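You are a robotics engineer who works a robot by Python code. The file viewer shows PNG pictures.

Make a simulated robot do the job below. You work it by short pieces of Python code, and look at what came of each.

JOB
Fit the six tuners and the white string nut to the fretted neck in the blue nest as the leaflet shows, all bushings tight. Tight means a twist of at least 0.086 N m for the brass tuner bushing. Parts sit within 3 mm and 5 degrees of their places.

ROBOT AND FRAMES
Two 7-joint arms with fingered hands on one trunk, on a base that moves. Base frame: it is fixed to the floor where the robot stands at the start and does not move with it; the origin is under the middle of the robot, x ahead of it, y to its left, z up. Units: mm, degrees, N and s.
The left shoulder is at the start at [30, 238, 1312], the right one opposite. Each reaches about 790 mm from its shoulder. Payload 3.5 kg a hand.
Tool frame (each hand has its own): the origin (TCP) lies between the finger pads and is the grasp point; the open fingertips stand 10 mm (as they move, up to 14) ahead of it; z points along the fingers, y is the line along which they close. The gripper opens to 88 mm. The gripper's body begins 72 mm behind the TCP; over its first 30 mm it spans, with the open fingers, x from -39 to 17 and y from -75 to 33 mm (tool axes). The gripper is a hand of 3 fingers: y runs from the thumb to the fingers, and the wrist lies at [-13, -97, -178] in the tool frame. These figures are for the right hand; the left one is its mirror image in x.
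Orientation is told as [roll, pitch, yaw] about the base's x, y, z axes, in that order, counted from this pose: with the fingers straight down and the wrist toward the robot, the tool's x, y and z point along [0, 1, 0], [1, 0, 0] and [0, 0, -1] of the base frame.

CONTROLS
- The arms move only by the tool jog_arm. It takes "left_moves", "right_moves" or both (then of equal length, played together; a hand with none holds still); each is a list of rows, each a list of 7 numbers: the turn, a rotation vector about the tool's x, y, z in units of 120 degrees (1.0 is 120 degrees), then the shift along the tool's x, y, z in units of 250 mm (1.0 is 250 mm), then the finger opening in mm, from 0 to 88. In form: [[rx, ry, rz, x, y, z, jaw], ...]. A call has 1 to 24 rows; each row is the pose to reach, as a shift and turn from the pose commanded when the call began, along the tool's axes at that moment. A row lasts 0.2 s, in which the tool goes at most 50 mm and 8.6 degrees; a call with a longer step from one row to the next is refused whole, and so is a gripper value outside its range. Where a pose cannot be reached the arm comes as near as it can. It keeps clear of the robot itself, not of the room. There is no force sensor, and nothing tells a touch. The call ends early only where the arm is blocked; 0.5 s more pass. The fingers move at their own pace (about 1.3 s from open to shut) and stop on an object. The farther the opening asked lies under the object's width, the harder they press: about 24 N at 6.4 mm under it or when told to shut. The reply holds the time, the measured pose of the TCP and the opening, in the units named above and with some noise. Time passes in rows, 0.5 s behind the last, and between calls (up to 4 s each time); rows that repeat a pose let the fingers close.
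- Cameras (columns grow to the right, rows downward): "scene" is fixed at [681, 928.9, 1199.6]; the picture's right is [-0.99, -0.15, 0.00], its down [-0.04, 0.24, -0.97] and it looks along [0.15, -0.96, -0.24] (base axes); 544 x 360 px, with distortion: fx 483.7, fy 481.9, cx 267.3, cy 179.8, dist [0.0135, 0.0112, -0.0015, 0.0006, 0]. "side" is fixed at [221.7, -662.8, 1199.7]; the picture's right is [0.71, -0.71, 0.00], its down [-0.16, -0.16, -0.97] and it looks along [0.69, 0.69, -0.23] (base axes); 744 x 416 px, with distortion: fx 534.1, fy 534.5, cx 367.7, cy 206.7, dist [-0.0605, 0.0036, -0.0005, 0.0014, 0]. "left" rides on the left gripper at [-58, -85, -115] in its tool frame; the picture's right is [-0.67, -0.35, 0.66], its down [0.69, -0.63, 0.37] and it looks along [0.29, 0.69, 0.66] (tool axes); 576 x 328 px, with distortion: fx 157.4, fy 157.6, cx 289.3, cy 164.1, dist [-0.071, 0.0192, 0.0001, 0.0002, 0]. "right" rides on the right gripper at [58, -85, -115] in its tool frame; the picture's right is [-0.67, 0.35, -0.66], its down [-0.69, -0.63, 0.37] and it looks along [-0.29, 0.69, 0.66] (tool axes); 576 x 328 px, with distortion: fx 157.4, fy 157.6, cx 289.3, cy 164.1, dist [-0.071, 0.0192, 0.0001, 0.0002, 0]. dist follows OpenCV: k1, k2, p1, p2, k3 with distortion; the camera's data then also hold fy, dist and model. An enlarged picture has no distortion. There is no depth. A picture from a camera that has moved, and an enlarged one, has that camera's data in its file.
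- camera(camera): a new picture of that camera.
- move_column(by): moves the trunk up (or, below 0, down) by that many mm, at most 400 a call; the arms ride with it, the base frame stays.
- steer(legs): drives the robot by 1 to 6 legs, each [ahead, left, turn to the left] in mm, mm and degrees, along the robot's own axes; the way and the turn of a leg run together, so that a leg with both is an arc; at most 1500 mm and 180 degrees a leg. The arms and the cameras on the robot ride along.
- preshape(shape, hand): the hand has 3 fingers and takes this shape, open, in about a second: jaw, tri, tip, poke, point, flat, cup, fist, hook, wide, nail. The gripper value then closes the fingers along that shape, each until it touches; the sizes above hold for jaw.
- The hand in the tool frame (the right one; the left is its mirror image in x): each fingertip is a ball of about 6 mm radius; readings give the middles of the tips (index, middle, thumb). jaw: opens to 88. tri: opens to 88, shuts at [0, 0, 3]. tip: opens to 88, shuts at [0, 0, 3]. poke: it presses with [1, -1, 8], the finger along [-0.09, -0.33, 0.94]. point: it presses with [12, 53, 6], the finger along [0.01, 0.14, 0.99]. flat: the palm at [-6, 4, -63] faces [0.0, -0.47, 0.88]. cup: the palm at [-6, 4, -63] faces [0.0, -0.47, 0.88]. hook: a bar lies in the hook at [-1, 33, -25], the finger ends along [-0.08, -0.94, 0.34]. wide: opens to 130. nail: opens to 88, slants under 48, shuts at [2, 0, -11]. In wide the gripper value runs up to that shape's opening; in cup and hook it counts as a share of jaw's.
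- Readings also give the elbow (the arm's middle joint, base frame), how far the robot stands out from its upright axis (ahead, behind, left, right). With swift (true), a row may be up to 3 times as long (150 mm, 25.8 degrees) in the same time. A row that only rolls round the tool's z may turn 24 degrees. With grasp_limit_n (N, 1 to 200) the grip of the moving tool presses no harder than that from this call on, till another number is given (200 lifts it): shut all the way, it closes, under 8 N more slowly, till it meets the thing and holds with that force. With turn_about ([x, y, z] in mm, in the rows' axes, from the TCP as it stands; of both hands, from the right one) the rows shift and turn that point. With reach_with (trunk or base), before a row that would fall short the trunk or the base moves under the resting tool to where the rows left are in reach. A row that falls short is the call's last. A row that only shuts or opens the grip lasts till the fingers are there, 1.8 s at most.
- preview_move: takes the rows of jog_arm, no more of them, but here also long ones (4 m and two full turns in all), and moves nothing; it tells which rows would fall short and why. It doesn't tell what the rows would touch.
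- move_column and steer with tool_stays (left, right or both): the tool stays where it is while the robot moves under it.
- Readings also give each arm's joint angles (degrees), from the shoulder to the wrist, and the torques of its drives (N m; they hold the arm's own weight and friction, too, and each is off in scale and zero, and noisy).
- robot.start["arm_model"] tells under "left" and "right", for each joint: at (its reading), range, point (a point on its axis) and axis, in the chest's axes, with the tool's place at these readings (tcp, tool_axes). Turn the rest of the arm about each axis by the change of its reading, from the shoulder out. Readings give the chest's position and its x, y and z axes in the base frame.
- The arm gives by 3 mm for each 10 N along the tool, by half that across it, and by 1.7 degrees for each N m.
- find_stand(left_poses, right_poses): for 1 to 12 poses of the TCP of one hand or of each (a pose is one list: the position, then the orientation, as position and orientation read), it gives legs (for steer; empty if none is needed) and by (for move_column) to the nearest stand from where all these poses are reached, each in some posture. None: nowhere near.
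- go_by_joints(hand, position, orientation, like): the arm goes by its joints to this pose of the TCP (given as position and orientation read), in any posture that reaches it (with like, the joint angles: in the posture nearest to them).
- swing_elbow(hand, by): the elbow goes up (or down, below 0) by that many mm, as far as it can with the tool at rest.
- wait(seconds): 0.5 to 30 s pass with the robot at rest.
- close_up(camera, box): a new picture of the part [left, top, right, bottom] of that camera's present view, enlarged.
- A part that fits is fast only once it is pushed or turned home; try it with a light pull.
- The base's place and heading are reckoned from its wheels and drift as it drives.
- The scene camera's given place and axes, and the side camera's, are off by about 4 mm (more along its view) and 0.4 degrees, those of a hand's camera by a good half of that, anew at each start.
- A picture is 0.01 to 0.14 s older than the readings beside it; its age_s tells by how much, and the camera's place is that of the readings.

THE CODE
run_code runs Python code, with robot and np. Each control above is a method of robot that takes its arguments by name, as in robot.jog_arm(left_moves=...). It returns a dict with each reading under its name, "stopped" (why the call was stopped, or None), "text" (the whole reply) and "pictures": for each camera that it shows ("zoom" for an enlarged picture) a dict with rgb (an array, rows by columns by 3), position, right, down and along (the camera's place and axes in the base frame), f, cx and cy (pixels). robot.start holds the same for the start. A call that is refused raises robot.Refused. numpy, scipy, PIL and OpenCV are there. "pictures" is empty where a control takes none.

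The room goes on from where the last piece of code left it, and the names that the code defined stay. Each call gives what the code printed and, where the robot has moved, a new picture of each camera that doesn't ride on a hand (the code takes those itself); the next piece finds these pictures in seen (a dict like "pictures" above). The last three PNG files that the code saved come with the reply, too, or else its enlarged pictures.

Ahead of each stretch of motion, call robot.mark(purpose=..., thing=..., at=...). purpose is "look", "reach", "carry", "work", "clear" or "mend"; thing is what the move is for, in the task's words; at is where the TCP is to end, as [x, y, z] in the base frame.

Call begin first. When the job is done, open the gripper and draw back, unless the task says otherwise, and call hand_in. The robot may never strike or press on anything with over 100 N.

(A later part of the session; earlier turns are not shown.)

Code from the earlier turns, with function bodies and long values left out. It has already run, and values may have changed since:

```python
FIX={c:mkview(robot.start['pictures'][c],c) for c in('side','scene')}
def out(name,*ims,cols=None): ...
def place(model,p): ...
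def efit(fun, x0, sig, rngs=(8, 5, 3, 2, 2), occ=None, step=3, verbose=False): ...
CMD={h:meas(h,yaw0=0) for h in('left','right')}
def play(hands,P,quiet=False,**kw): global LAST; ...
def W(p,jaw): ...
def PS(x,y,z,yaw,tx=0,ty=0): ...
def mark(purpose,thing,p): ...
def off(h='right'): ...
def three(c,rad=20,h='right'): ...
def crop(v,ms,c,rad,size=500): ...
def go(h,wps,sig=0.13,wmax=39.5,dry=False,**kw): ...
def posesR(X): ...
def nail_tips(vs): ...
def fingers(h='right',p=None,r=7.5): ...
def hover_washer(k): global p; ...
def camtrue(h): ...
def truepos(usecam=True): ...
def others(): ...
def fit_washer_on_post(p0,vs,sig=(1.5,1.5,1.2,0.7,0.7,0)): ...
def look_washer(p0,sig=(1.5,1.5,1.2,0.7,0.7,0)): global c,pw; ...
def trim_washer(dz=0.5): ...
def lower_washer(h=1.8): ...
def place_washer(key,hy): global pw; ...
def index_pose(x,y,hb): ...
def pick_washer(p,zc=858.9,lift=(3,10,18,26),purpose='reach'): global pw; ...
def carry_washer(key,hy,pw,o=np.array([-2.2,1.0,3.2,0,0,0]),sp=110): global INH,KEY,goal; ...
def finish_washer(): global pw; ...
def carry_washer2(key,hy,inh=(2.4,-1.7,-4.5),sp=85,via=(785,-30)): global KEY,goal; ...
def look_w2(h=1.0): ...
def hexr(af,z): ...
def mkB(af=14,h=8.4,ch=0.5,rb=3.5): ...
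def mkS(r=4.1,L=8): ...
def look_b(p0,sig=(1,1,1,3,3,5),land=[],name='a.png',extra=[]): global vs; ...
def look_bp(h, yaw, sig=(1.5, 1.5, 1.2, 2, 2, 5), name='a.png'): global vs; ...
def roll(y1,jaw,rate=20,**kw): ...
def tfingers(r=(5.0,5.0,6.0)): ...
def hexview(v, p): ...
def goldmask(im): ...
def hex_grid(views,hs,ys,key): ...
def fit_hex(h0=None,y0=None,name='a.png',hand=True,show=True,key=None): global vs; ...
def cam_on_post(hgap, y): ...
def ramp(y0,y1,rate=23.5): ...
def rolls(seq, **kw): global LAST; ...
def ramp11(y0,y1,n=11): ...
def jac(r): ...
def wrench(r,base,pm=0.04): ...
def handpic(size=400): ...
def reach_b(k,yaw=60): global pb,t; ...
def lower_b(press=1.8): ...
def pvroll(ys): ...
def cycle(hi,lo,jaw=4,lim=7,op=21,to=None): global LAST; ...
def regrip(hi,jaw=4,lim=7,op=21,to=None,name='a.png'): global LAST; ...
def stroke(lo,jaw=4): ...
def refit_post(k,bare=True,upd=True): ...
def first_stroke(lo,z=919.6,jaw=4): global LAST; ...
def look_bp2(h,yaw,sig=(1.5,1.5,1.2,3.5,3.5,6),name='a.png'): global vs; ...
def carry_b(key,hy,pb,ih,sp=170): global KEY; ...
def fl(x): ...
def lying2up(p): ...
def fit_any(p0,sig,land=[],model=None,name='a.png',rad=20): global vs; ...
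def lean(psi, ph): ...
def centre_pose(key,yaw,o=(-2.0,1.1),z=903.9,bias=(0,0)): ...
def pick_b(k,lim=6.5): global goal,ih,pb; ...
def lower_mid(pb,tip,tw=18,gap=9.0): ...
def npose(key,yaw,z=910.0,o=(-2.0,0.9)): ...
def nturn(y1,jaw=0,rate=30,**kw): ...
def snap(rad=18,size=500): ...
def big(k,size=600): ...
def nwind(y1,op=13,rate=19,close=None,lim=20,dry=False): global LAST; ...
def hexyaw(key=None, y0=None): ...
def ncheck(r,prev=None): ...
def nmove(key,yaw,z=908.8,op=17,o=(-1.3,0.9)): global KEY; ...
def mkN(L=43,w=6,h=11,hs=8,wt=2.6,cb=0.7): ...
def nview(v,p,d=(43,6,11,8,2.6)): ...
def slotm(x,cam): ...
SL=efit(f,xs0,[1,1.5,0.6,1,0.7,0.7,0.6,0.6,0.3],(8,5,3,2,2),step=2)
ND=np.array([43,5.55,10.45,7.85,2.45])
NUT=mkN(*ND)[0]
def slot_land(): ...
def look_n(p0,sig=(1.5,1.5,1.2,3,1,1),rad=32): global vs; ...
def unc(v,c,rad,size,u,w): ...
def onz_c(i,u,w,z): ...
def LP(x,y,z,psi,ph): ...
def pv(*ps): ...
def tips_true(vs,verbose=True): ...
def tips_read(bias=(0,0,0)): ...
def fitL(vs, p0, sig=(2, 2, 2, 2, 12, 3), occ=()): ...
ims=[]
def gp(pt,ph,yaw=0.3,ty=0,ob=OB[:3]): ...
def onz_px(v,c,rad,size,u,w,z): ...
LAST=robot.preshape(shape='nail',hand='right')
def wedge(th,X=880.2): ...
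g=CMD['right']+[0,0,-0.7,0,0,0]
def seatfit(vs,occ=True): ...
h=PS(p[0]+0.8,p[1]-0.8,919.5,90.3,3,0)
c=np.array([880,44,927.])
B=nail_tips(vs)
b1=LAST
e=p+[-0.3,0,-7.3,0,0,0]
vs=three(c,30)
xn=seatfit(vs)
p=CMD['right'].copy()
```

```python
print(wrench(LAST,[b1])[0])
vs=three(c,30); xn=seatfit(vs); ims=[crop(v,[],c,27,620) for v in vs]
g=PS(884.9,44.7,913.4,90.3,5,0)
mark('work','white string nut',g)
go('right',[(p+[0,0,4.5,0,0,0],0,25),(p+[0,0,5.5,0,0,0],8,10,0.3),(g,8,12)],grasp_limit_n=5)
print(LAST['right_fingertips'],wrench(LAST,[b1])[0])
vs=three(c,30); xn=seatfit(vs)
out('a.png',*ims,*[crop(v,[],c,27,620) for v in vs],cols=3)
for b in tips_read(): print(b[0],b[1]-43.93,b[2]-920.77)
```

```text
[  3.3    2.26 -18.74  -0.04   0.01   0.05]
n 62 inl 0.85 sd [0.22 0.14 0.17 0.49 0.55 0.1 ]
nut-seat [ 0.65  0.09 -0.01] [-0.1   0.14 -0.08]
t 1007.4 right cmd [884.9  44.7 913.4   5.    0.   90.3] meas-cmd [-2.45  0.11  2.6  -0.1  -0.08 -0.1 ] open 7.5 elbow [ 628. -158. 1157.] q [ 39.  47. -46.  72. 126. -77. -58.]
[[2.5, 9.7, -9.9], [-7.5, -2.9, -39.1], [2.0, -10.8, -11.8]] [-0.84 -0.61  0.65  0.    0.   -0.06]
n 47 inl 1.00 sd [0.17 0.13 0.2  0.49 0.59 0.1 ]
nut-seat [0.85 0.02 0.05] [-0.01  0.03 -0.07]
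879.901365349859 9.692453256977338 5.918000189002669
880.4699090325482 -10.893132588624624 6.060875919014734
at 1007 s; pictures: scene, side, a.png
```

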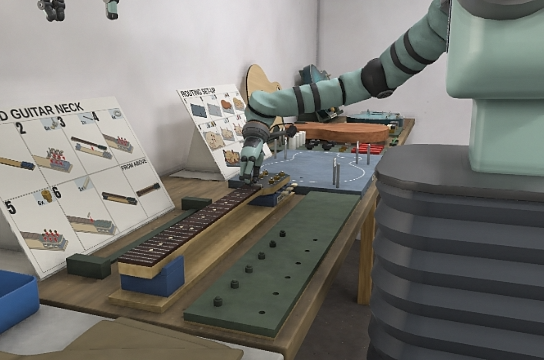

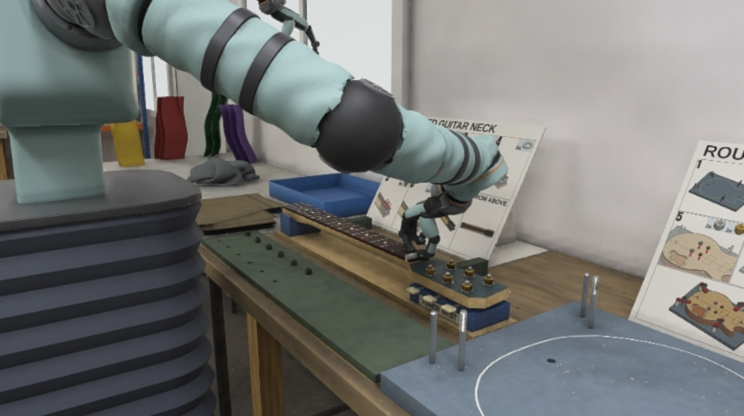

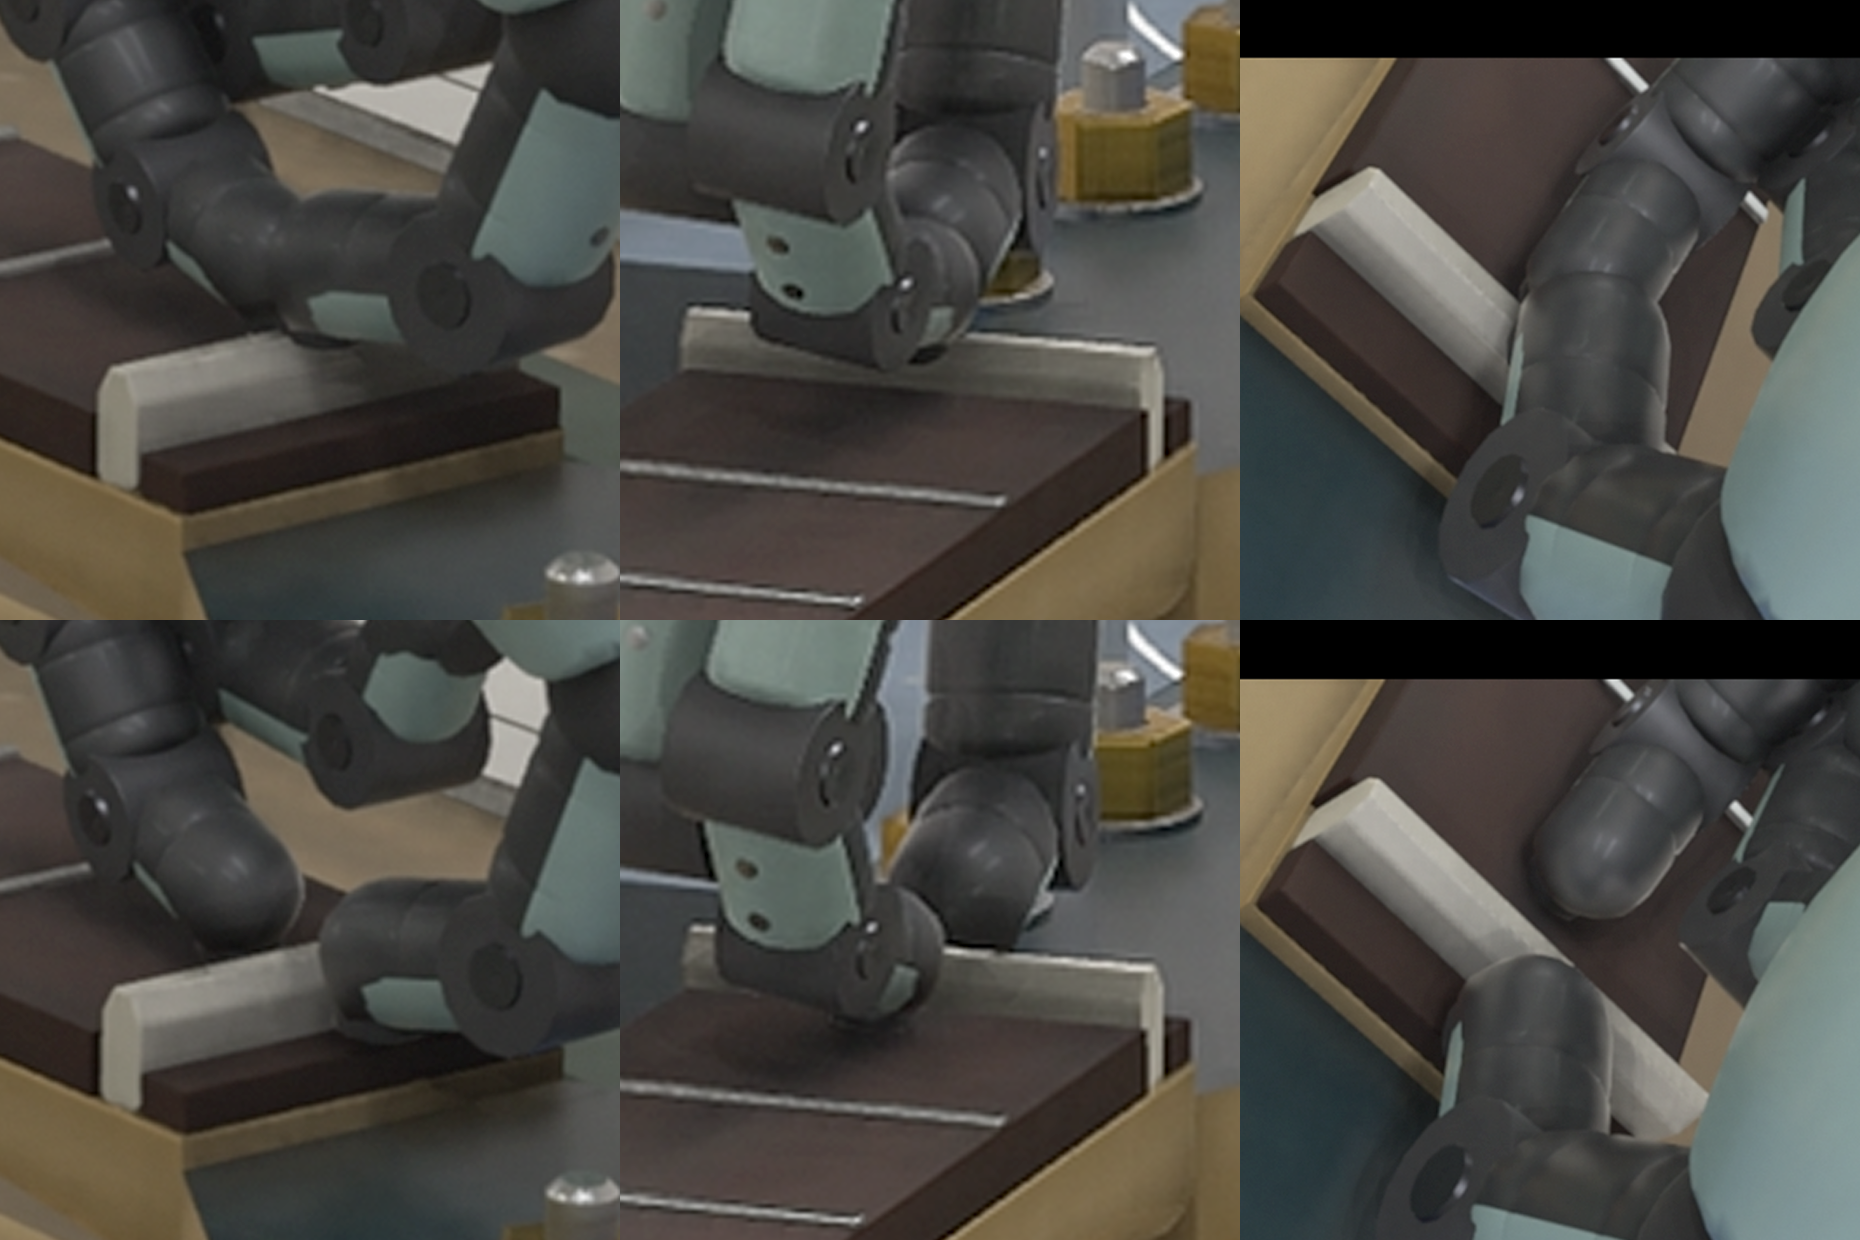

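```python
p=CMD['right'].copy()
mark('work','white string nut',p+[0,0,2.5,0,0,0])
play(['right'],np.array([W(p,0),W(p,0),W(p,0),W(p,0),W(p+[0,0,1.3,0,0,0],0),W(p+[0,0,2.6,0,0,0],0)]),grasp_limit_n=6)
print(LAST['right_fingertips'],wrench(LAST,[b1])[0])
vs=three(c,30); xn=seatfit(vs)
out('a.png',*[crop(v,[],c,27,620) for v in vs])
for b in tips_read(): print(b[0],b[1]-43.93,b[2]-920.77)
```

```text
t 1009.3 right cmd [884.9  44.7 916.    5.    0.   90.3] meas-cmd [-2.02 -0.52  2.4  -0.1  -0.18 -0.11] open 2.1 elbow [ 629. -158. 1158.] q [ 39.  47. -46.  72. 126. -77. -58.]
[[3.4, 6.6, -10.9], [-7.1, -3.2, -47.8], [1.2, -8.2, -12.3]] [-0.15  0.25  0.07  0.02  0.    0.04]
n 68 inl 0.51 sd [0.25 0.14 0.2  0.5  0.62 0.1 ]
nut-seat [ 0.37  0.02 -0.89] [-0.02 -0.04 -0.07]
879.4197503473406 5.885920322944983 9.042024417351968
881.6667292040045 -8.972476080585544 9.180380238539101
at 1009 s; pictures: scene, side, a.png
```

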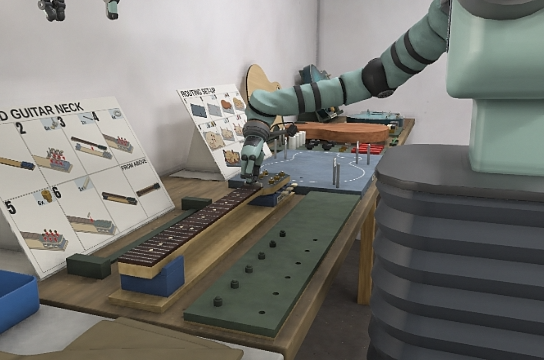

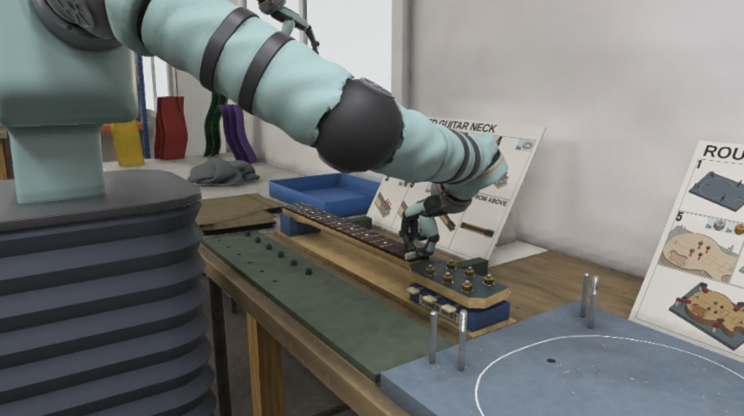

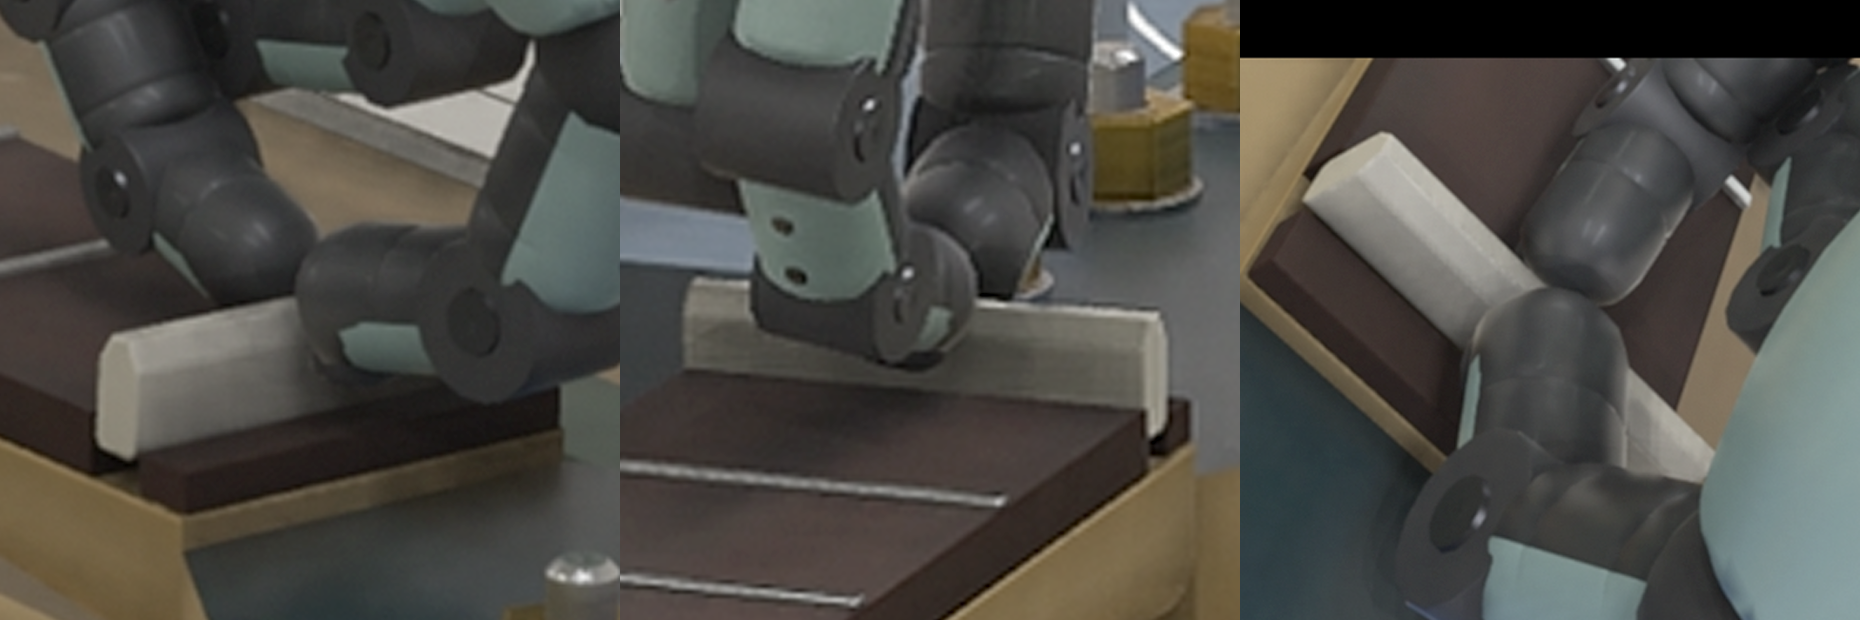

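```python
p=CMD['right'].copy(); b2=LAST
mark('work','white string nut',p+[0,0,6.2,0,0,0])
go('right',[(p+[0,0,6.2,0,0,0],0,10)])
print(LAST['right_fingertips'],wrench(LAST,[b2])[0])
c=np.array([880,44,928.]); vs=three(c,30)
def heldfit(vs,p0,sig=(1.5,1.2,1.5,5,2,3)):
    FB=('h',np.array([[X,Y,Z] for X in(858.4,901.6) for Y in(46.9,120) for Z in(914.9,920.77)])); LIP=('h',np.array([[X,Y,Z] for X in(858.4,901.6) for Y in(34.5,41) for Z in(914.9,918.67)]))
    fx=[v for v in vs if v.cam in FIX]
    x=efit(lambda x:[(v,nview(v,x,ND) if 0 else place(NUT,x)) for v in fx],p0,sig,(14,10,8,6,4,3,2,2),occ=lambda v:([LIP] if v.cam=='side' else [FB])+fingers(),verbose=True)
    print('nut-seat',x[:3]-[SL[0],SL[1],SL[7]],x[3:]); return x
xn=heldfit(vs,[880.4,43.9,923.6,0,0,0])
out('a.png',*[crop(v,[place(NUT,xn)],c,27,620) for v in vs],*[crop(v,[],c,27,620) for v in vs],cols=3)
```

```text
t 1010.5 right cmd [884.9  44.7 922.2   5.    0.   90.3] meas-cmd [-1.53  0.09  2.3   0.1  -0.18 -0.11] open 2.1 elbow [ 628. -161. 1160.] q [ 40.  48. -46.  73. 126. -77. -57.]
[[3.4, 6.6, -10.9], [-7.3, -2.8, -49.4], [1.2, -8.2, -12.3]] [-0.31 -0.61  0.77 -0.02 -0.01 -0.06]
n 122 inl 0.98 sd [0.18 0.38 0.09 3.35 0.37 0.89]
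nut-seat [0.61 0.86 8.99] [-0.3   0.15  0.08]
at 1011 s; pictures: scene, side, a.png
```

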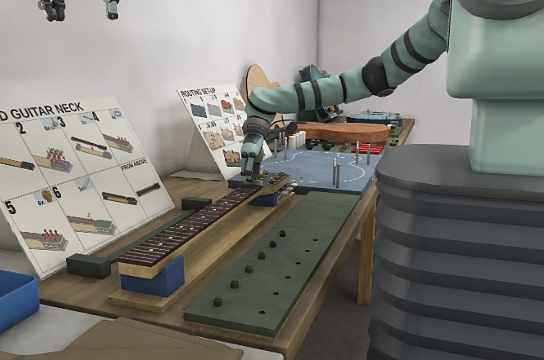

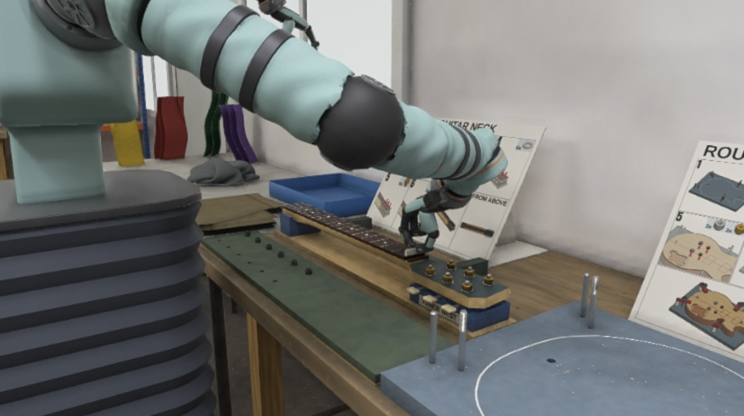

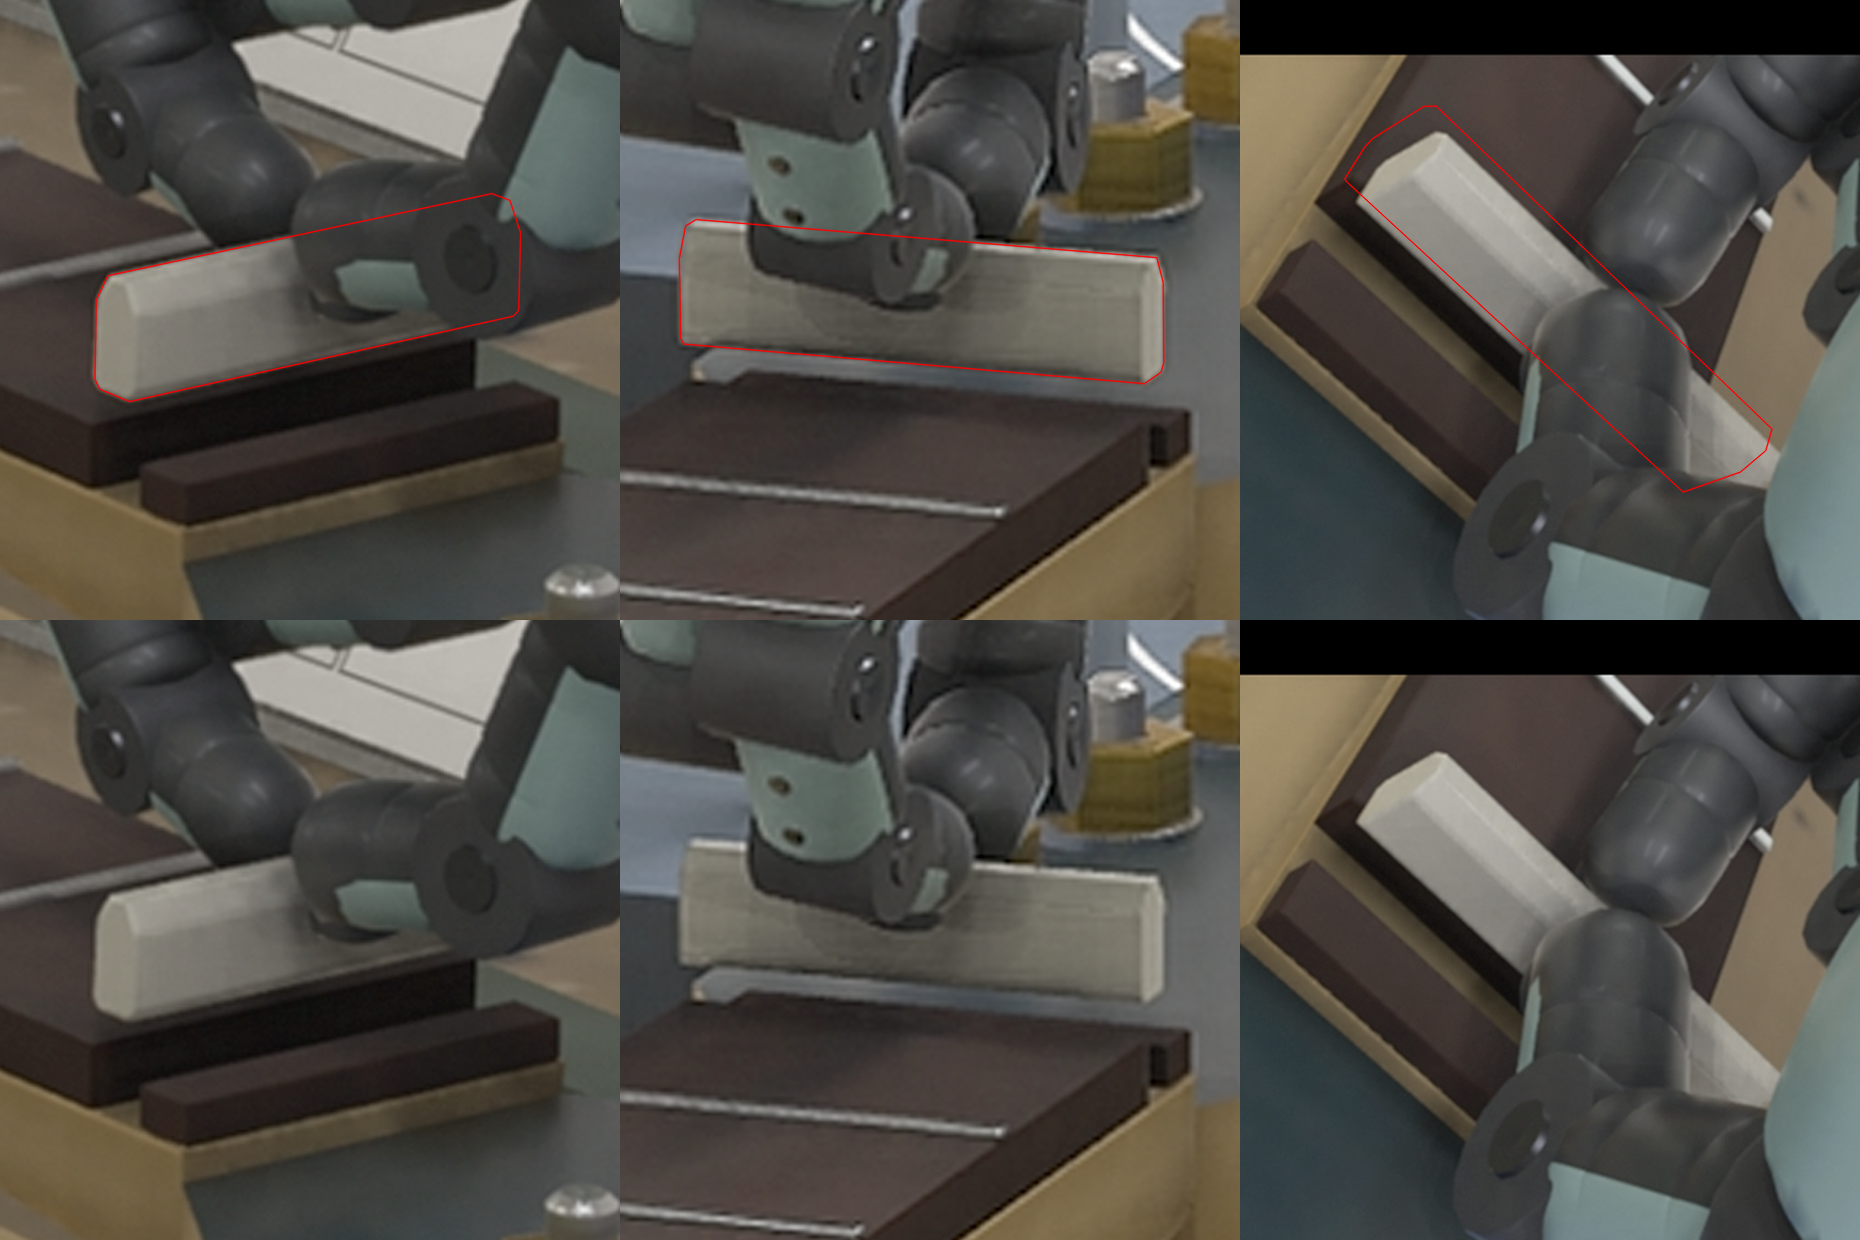

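```python
p=CMD['right'].copy(); q=p+[-0.6,-0.95,0,0,0,0]
mark('work','white string nut',q+[0,0,-9,0,0,0])
go('right',[(q+[0,0,-1.5,0,0,0],0,6),(q+[0,0,-6.3,0,0,0],0,7)])
print(LAST['right_fingertips'],wrench(LAST,[b2])[0])
vs=three(c,30); xn=heldfit(vs,[880.1,43.9,917.7,0,0,0])
out('a.png',*[crop(v,[place(NUT,xn)],c,27,620) for v in vs[:2]],crop(vs[2],[],c,27,620))
```

```text
t 1012.2 right cmd [884.3   43.75 915.9    5.     0.    90.3 ] meas-cmd [-0.29 -0.16  2.7   0.1  -0.18 -0.11] open 2.1 elbow [ 626. -161. 1157.] q [ 39.  47. -46.  72. 126. -77. -58.]
[[3.4, 6.6, -10.9], [-7.3, -2.8, -49.4], [1.2, -8.2, -12.3]] [ 0.37  0.27 -0.86 -0.03 -0.   -0.04]
n 53 inl 1.00 sd [0.2  0.54 0.21 3.78 0.66 1.55]
nut-seat [ 0.57 -0.24  2.96] [ 1.57  0.12 -0.1 ]
at 1012 s; pictures: scene, side, a.png
```

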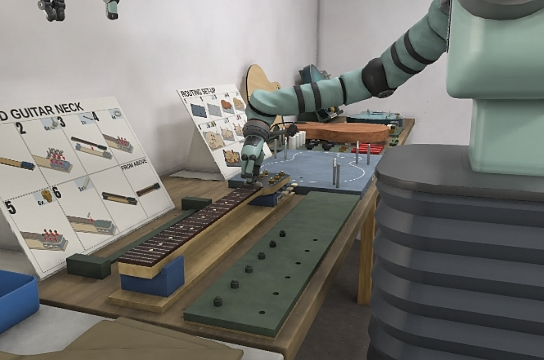

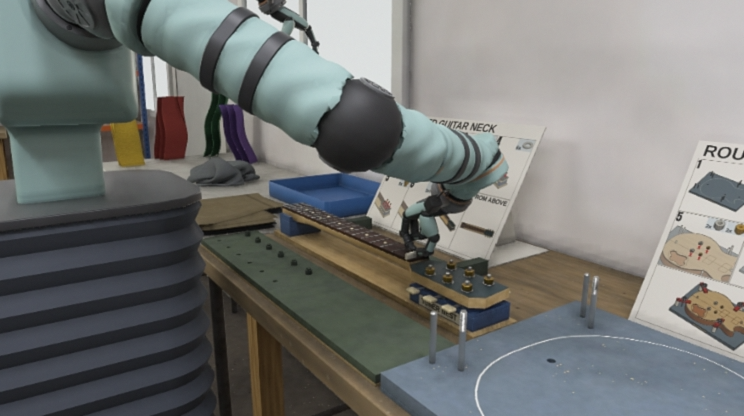

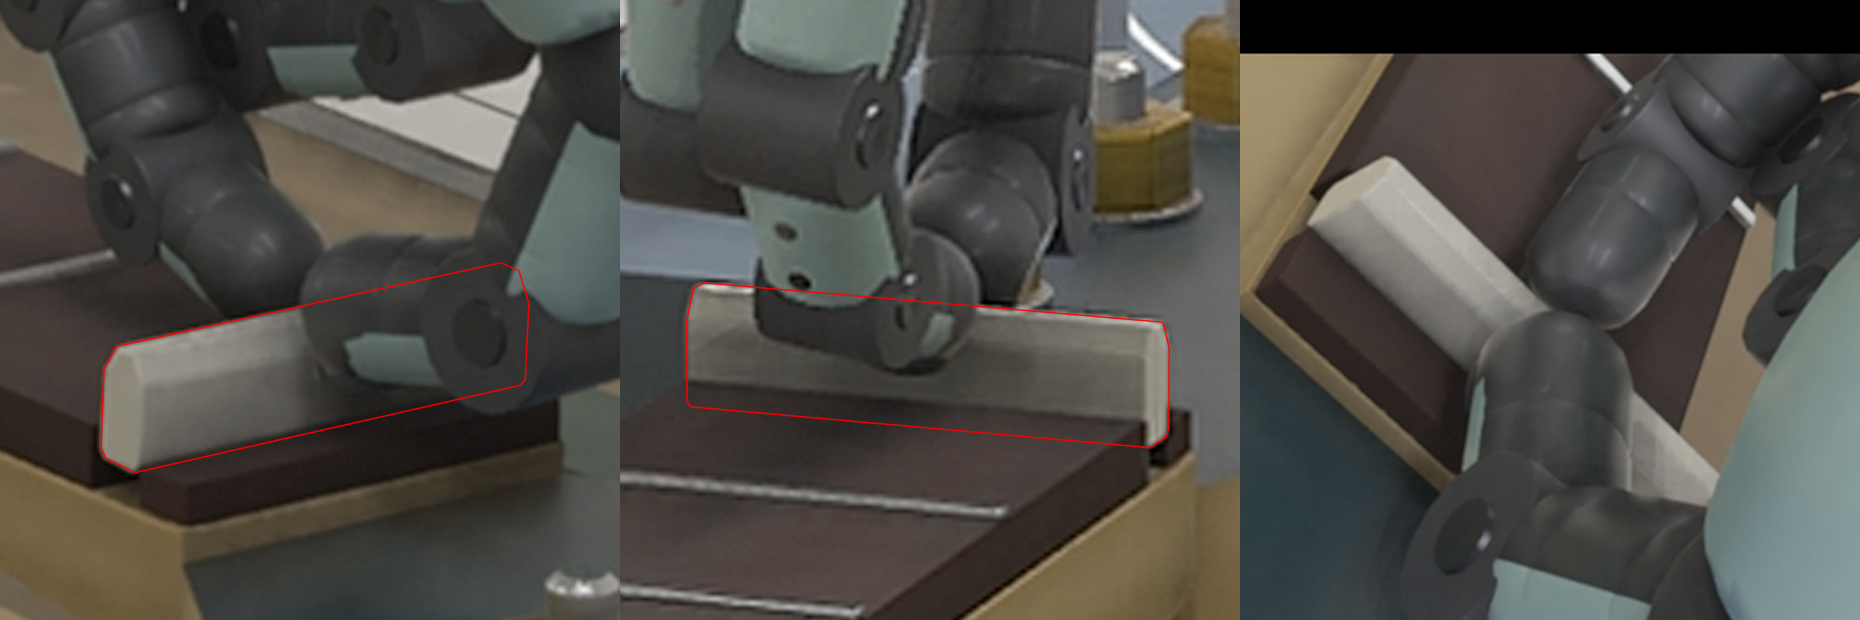

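```python
p=CMD['right'].copy(); q=p+[-0.8,0.2,-3.1,0,0,0]
go('right',[(p+[-0.8,0.2,-0.8,0,0,0],0,5),(q,0,5)])
print(LAST['right_fingertips'],wrench(LAST,[b2])[0])
vs=three(c,30); xn=seatfit(vs)
out('a.png',*[crop(v,[place(NUT,xn)],c,27,620) for v in vs[:2]],crop(vs[2],[],c,27,620))
for b in tips_read(): print(b[0],b[1]-43.93,b[2]-920.77)
```

```text
t 1013.4 right cmd [883.5   43.95 912.8    5.     0.    90.3 ] meas-cmd [-2.02 -0.45  3.1   0.1  -0.08 -0.1 ] open 2.1 elbow [ 627. -156. 1157.] q [ 39.  47. -46.  72. 125. -77. -58.]
[[3.4, 6.6, -10.9], [-7.3, -2.8, -49.4], [1.2, -8.2, -12.3]] [-0.05 -0.66 -1.14 -0.02  0.01 -0.02]
n 55 inl 0.96 sd [0.18 0.13 0.18 0.49 0.54 0.1 ]
nut-seat [-0.69  0.02 -0.  ] [-0.01 -0.08 -0.07]
878.0427825686403 5.166720824110769 6.567622812710624
880.2922150951841 -9.691718637319454 6.650267107977811
at 1013 s; pictures: scene, side, a.png
```

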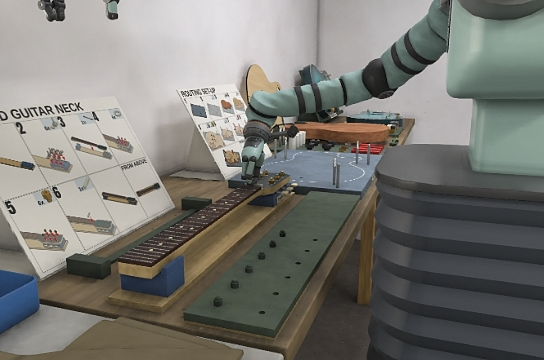

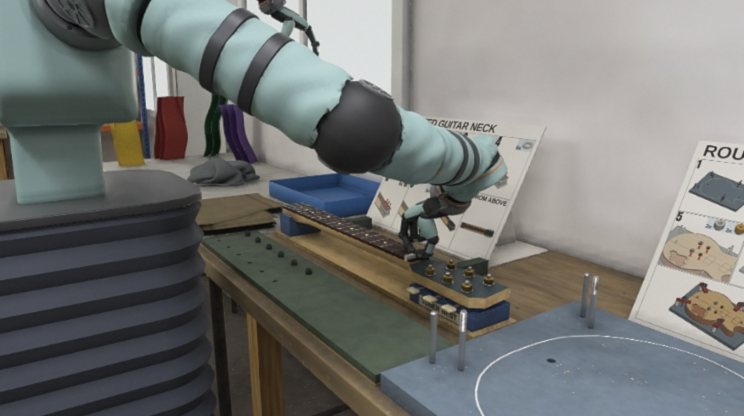

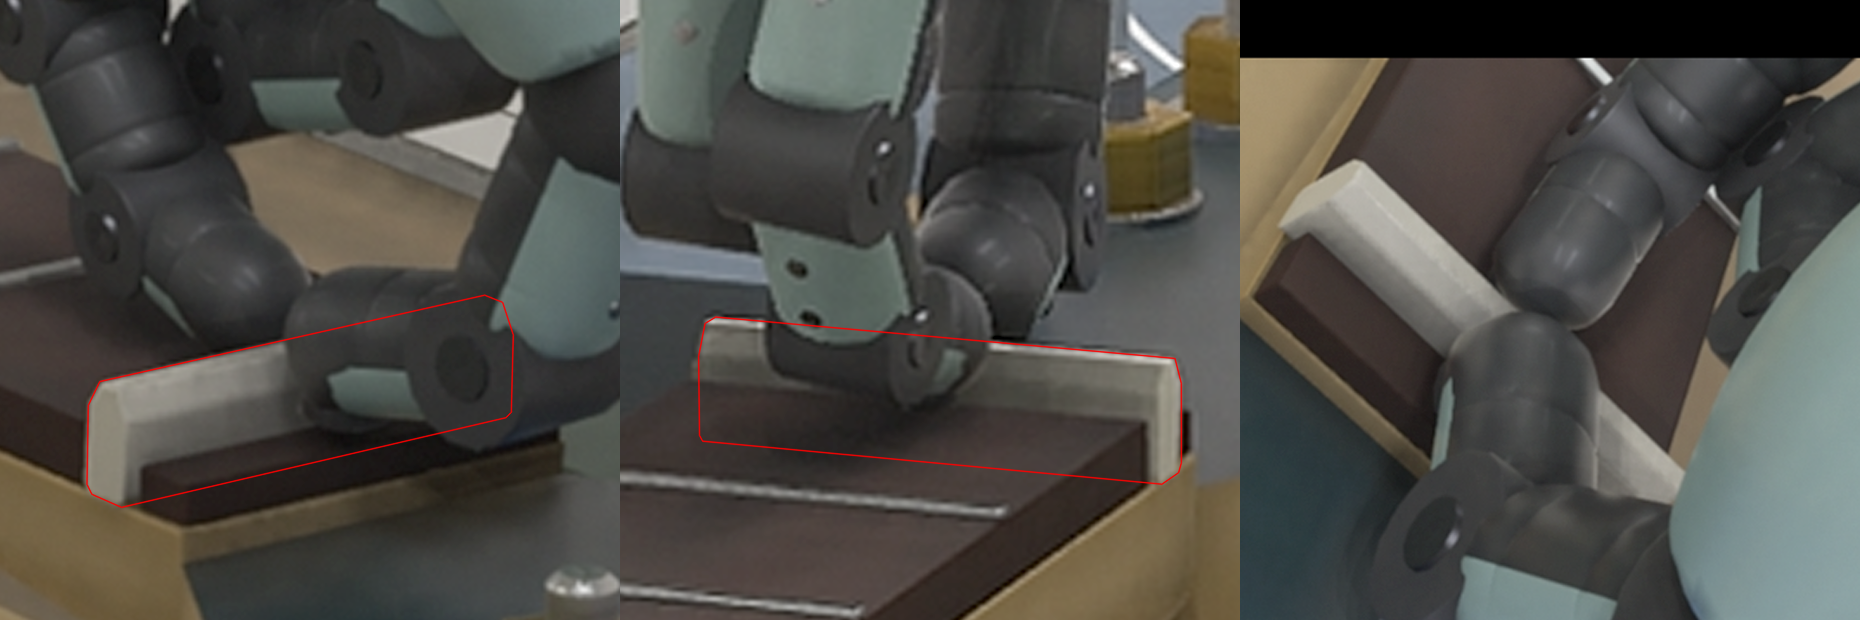

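```python
p=CMD['right'].copy(); h=PS(885.0,44.7,919.5,90.3,3,0)
mark('work','white string nut',h-[0,0,11,0,0,0])
go('right',[(p,6,10,0.25),(p+[0.5,0.4,4,0,0,0],6,15),(h,5,12),(h,0,12,0.4)],grasp_limit_n=20,quiet=True); b1=LAST
try: go('right',[(h+[0,0,-12,0,0,0],0,14)])
except RuntimeError: pass
print(LAST['stopped'],off(),wrench(LAST,[b1])[0])
vs=three(c,30); xn=seatfit(vs)
out('a.png',*[crop(v,[],c,27,620) for v in vs])
```

```text
STOP time: 1017.5
left_position: [999.1, 338.4, 1253.1]
left_orientation: [-0.1, -0.3, -10.9]
left_opening: 71.2
left_shape: jaw
left_fingertips: [[-4.9, 40.5, 3.6], [8.4, 41.3, 3.4], [0.1, -41.6, 3.2]]
left_joint angles: [77.5, 75.3, -54.2, 109.8, 101.3, -94.3, 81.7]
left_joint torques: [13.52, 4.79, 5.72, -0.13, -0.07, 0.04, -0.1]
left_elbow: [760.2, 607.7, 1368.6]
right_position: [878.2, -122.2, 917.5]
right_orientation: [-0.5, -3.4, 79.1]
right_opening: 0.0
right_shape: nail
right_fingertips: [[4.4, 4.2, -11.5], [-6.2, -3.1, -45.0], [2.1, -3.9, -13.7]]
right_joint angles: [40.8, 47.5, -48.5, 72.1, 124.7, -75.6, -57.1]
right_joint torques: [3.84, 5.49, 0.31, -1.4, -1.31, -0.61, -0.17]
right_elbow: [592.1, -276.9, 1165.3]
right joints allow a turn about the tool's z of: [200.0, -180.0]
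trunk travel left (down, up): [-380.0, 75.0]
robot x, y, heading: [455.2, 182.3, -10.9]
stands out: [562.0, 265.0, 542.0, 496.0]
chest position: [436.3, 188.2, 1305.4]
chest axes: [[0.9819, -0.1889, -0.0165], [0.1889, 0.982, -0.0005], [0.0163, -0.0026, 0.9999]]
None [-1.02  0.61 10.    0.4  -0.49 -0.21] [  1.14   1.53 -17.54  -0.01  -0.01  -0.01]
n 65 inl 0.89 sd [0.21 0.13 0.16 0.49 0.54 0.1 ]
nut-seat [-0.85  0.07 -0.16] [-0.08  0.02 -0.08]
at 1018 s; pictures: scene, side, a.png
```

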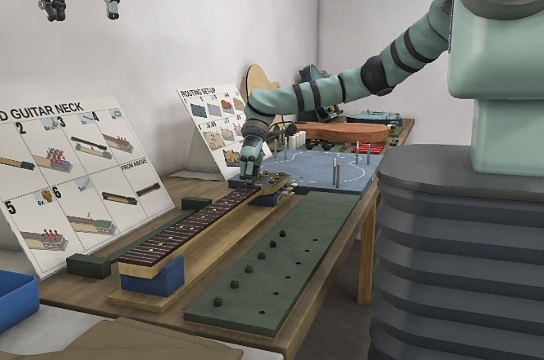

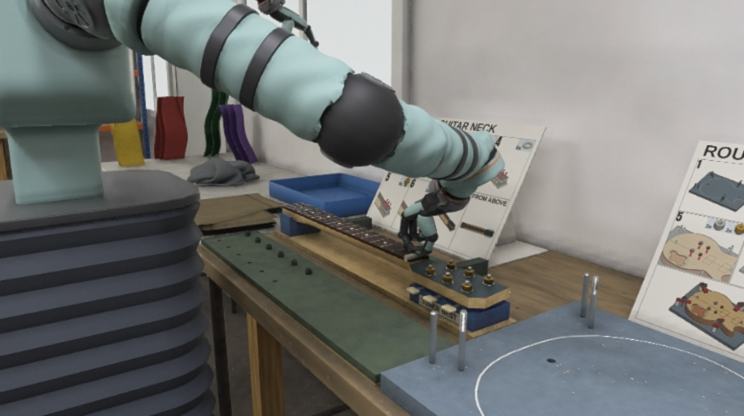

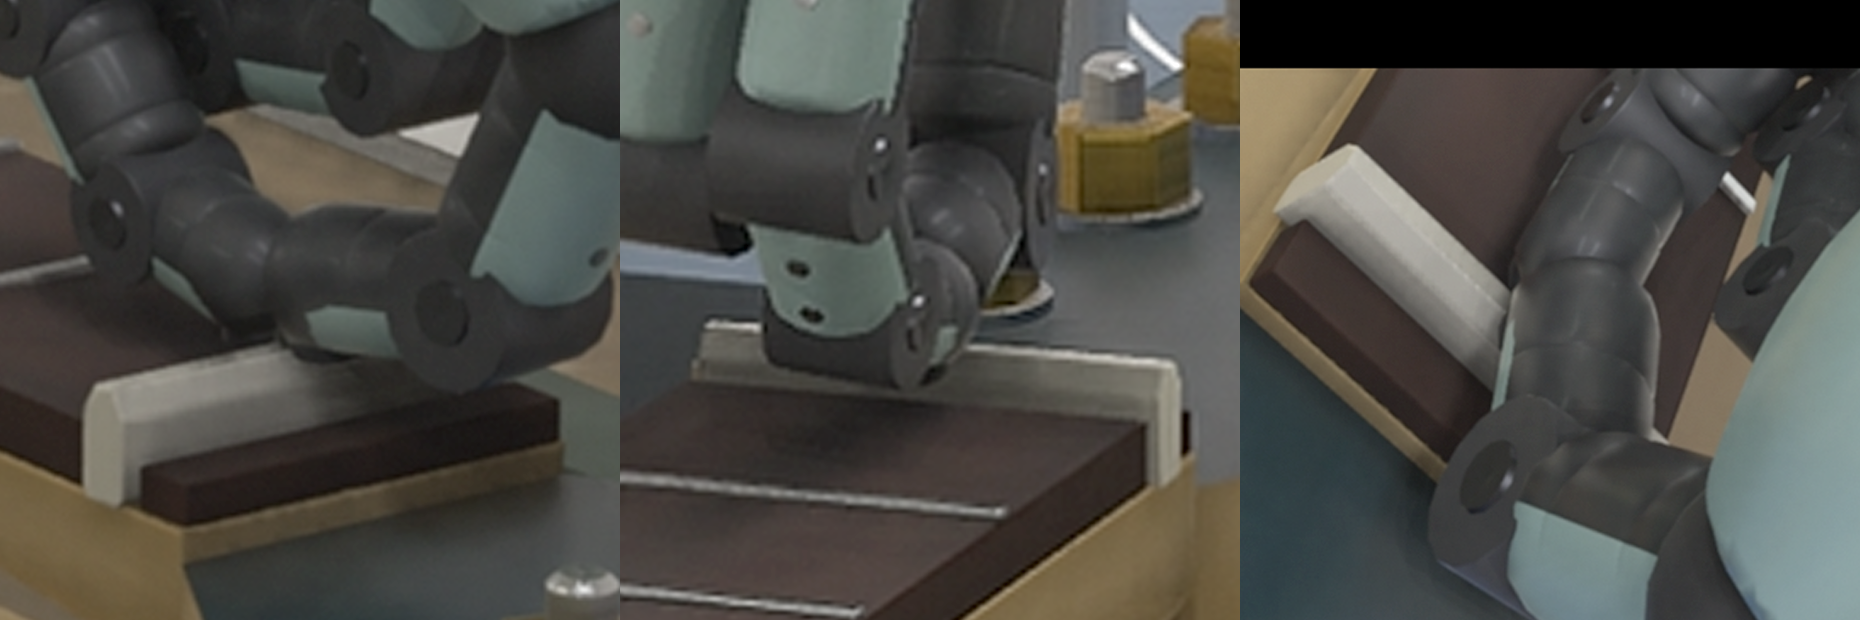

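```python
g=PS(884.3,44.7,913.4,90.3,5,0)
mark('work','white string nut',g+[0,0,1.5,0,0,0])
go('right',[(PS(885,44.7,916.7,90.3,3,0),0,25),(PS(884.8,44.7,917.7,90.3,3,0),8,10,0.3),(g,8,12)],grasp_limit_n=6,quiet=True)
play(['right'],np.array([W(g,0),W(g,0),W(g,0),W(g,0),W(g+[0.3,0,1.0,0,0,0],0),W(g+[0.6,0,1.7,0,0,0],0)]))
print(LAST['right_fingertips'],wrench(LAST,[b2])[0])
vs=three(c,30); xn=heldfit(vs,[879.8,43.9,915.9,0,0,0],sig=(1.5,0.2,1.5,1,1,0.2))
out('a.png',*[crop(v,[],c,27,620) for v in vs])
```

```text
t 1021.0 right cmd [884.9  44.7 915.1   5.    0.   90.3] meas-cmd [-1.39 -0.09  1.9   0.2   0.02 -0.1 ] open 0.3 elbow [ 631. -162. 1158.] q [ 40.  48. -47.  72. 127. -76. -58.]
[[4.5, 4.8, -9.8], [-6.8, -3.6, -47.2], [2.7, -8.4, -11.0]] [-0.12  1.02  0.41 -0.04  0.01 -0.04]
n 52 inl 0.85 sd [0.22 0.17 0.25 0.95 0.72 0.2 ]
nut-seat [-0.6   0.1   2.12] [-0.31  0.37 -0.03]
at 1021 s; pictures: scene, side, a.png
```

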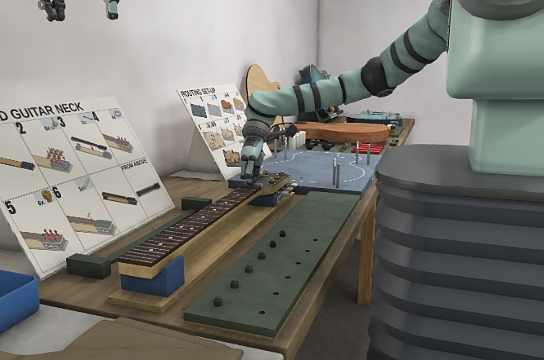

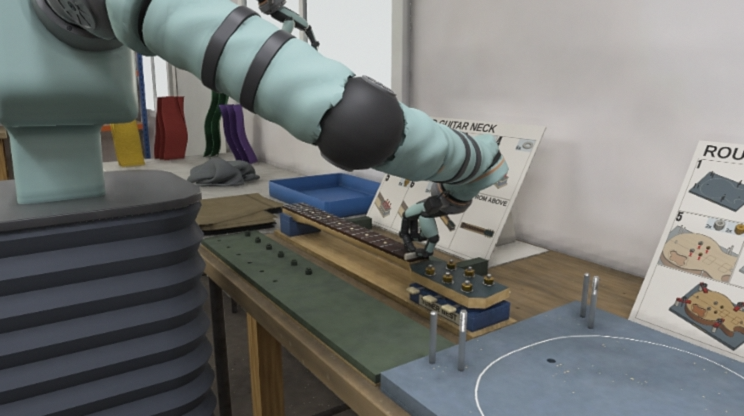

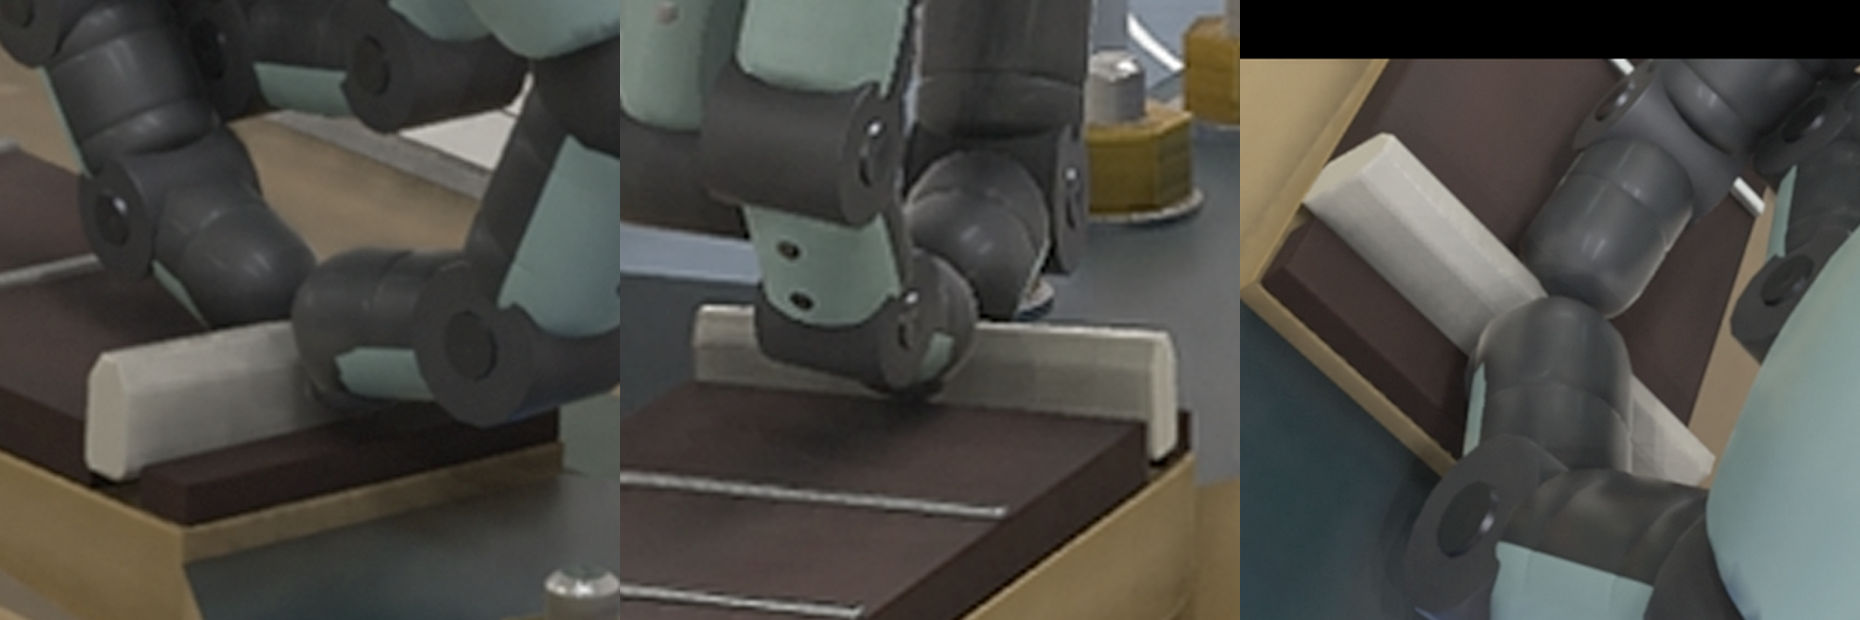

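```python
p=CMD['right'].copy(); q=p+[0.8,-0.2,-3.0,0,0,0]
mark('carry','white string nut',q)
go('right',[(p+[0.8,-0.2,-0.8,0,0,0],0,5),(q,0,6)])
print(wrench(LAST,[b2])[0])
vs=three(c,30); xn=seatfit(vs)
out('a.png',*[crop(v,[],c,27,620) for v in vs])
```

```text
t 1022.2 right cmd [885.7  44.5 912.1   5.    0.   90.3] meas-cmd [-0.04  0.02  4.    0.2   0.02 -0.1 ] open 0.4 elbow [ 635. -156. 1163.] q [ 40.  47. -47.  71. 127. -77. -59.]
[ 0.43  1.01 -4.25 -0.01  0.   -0.02]
n 52 inl 0.98 sd [0.19 0.13 0.19 0.49 0.58 0.1 ]
nut-seat [ 1.   -0.04 -0.03] [ 0.07 -0.27 -0.07]
at 1022 s; pictures: scene, side, a.png
```

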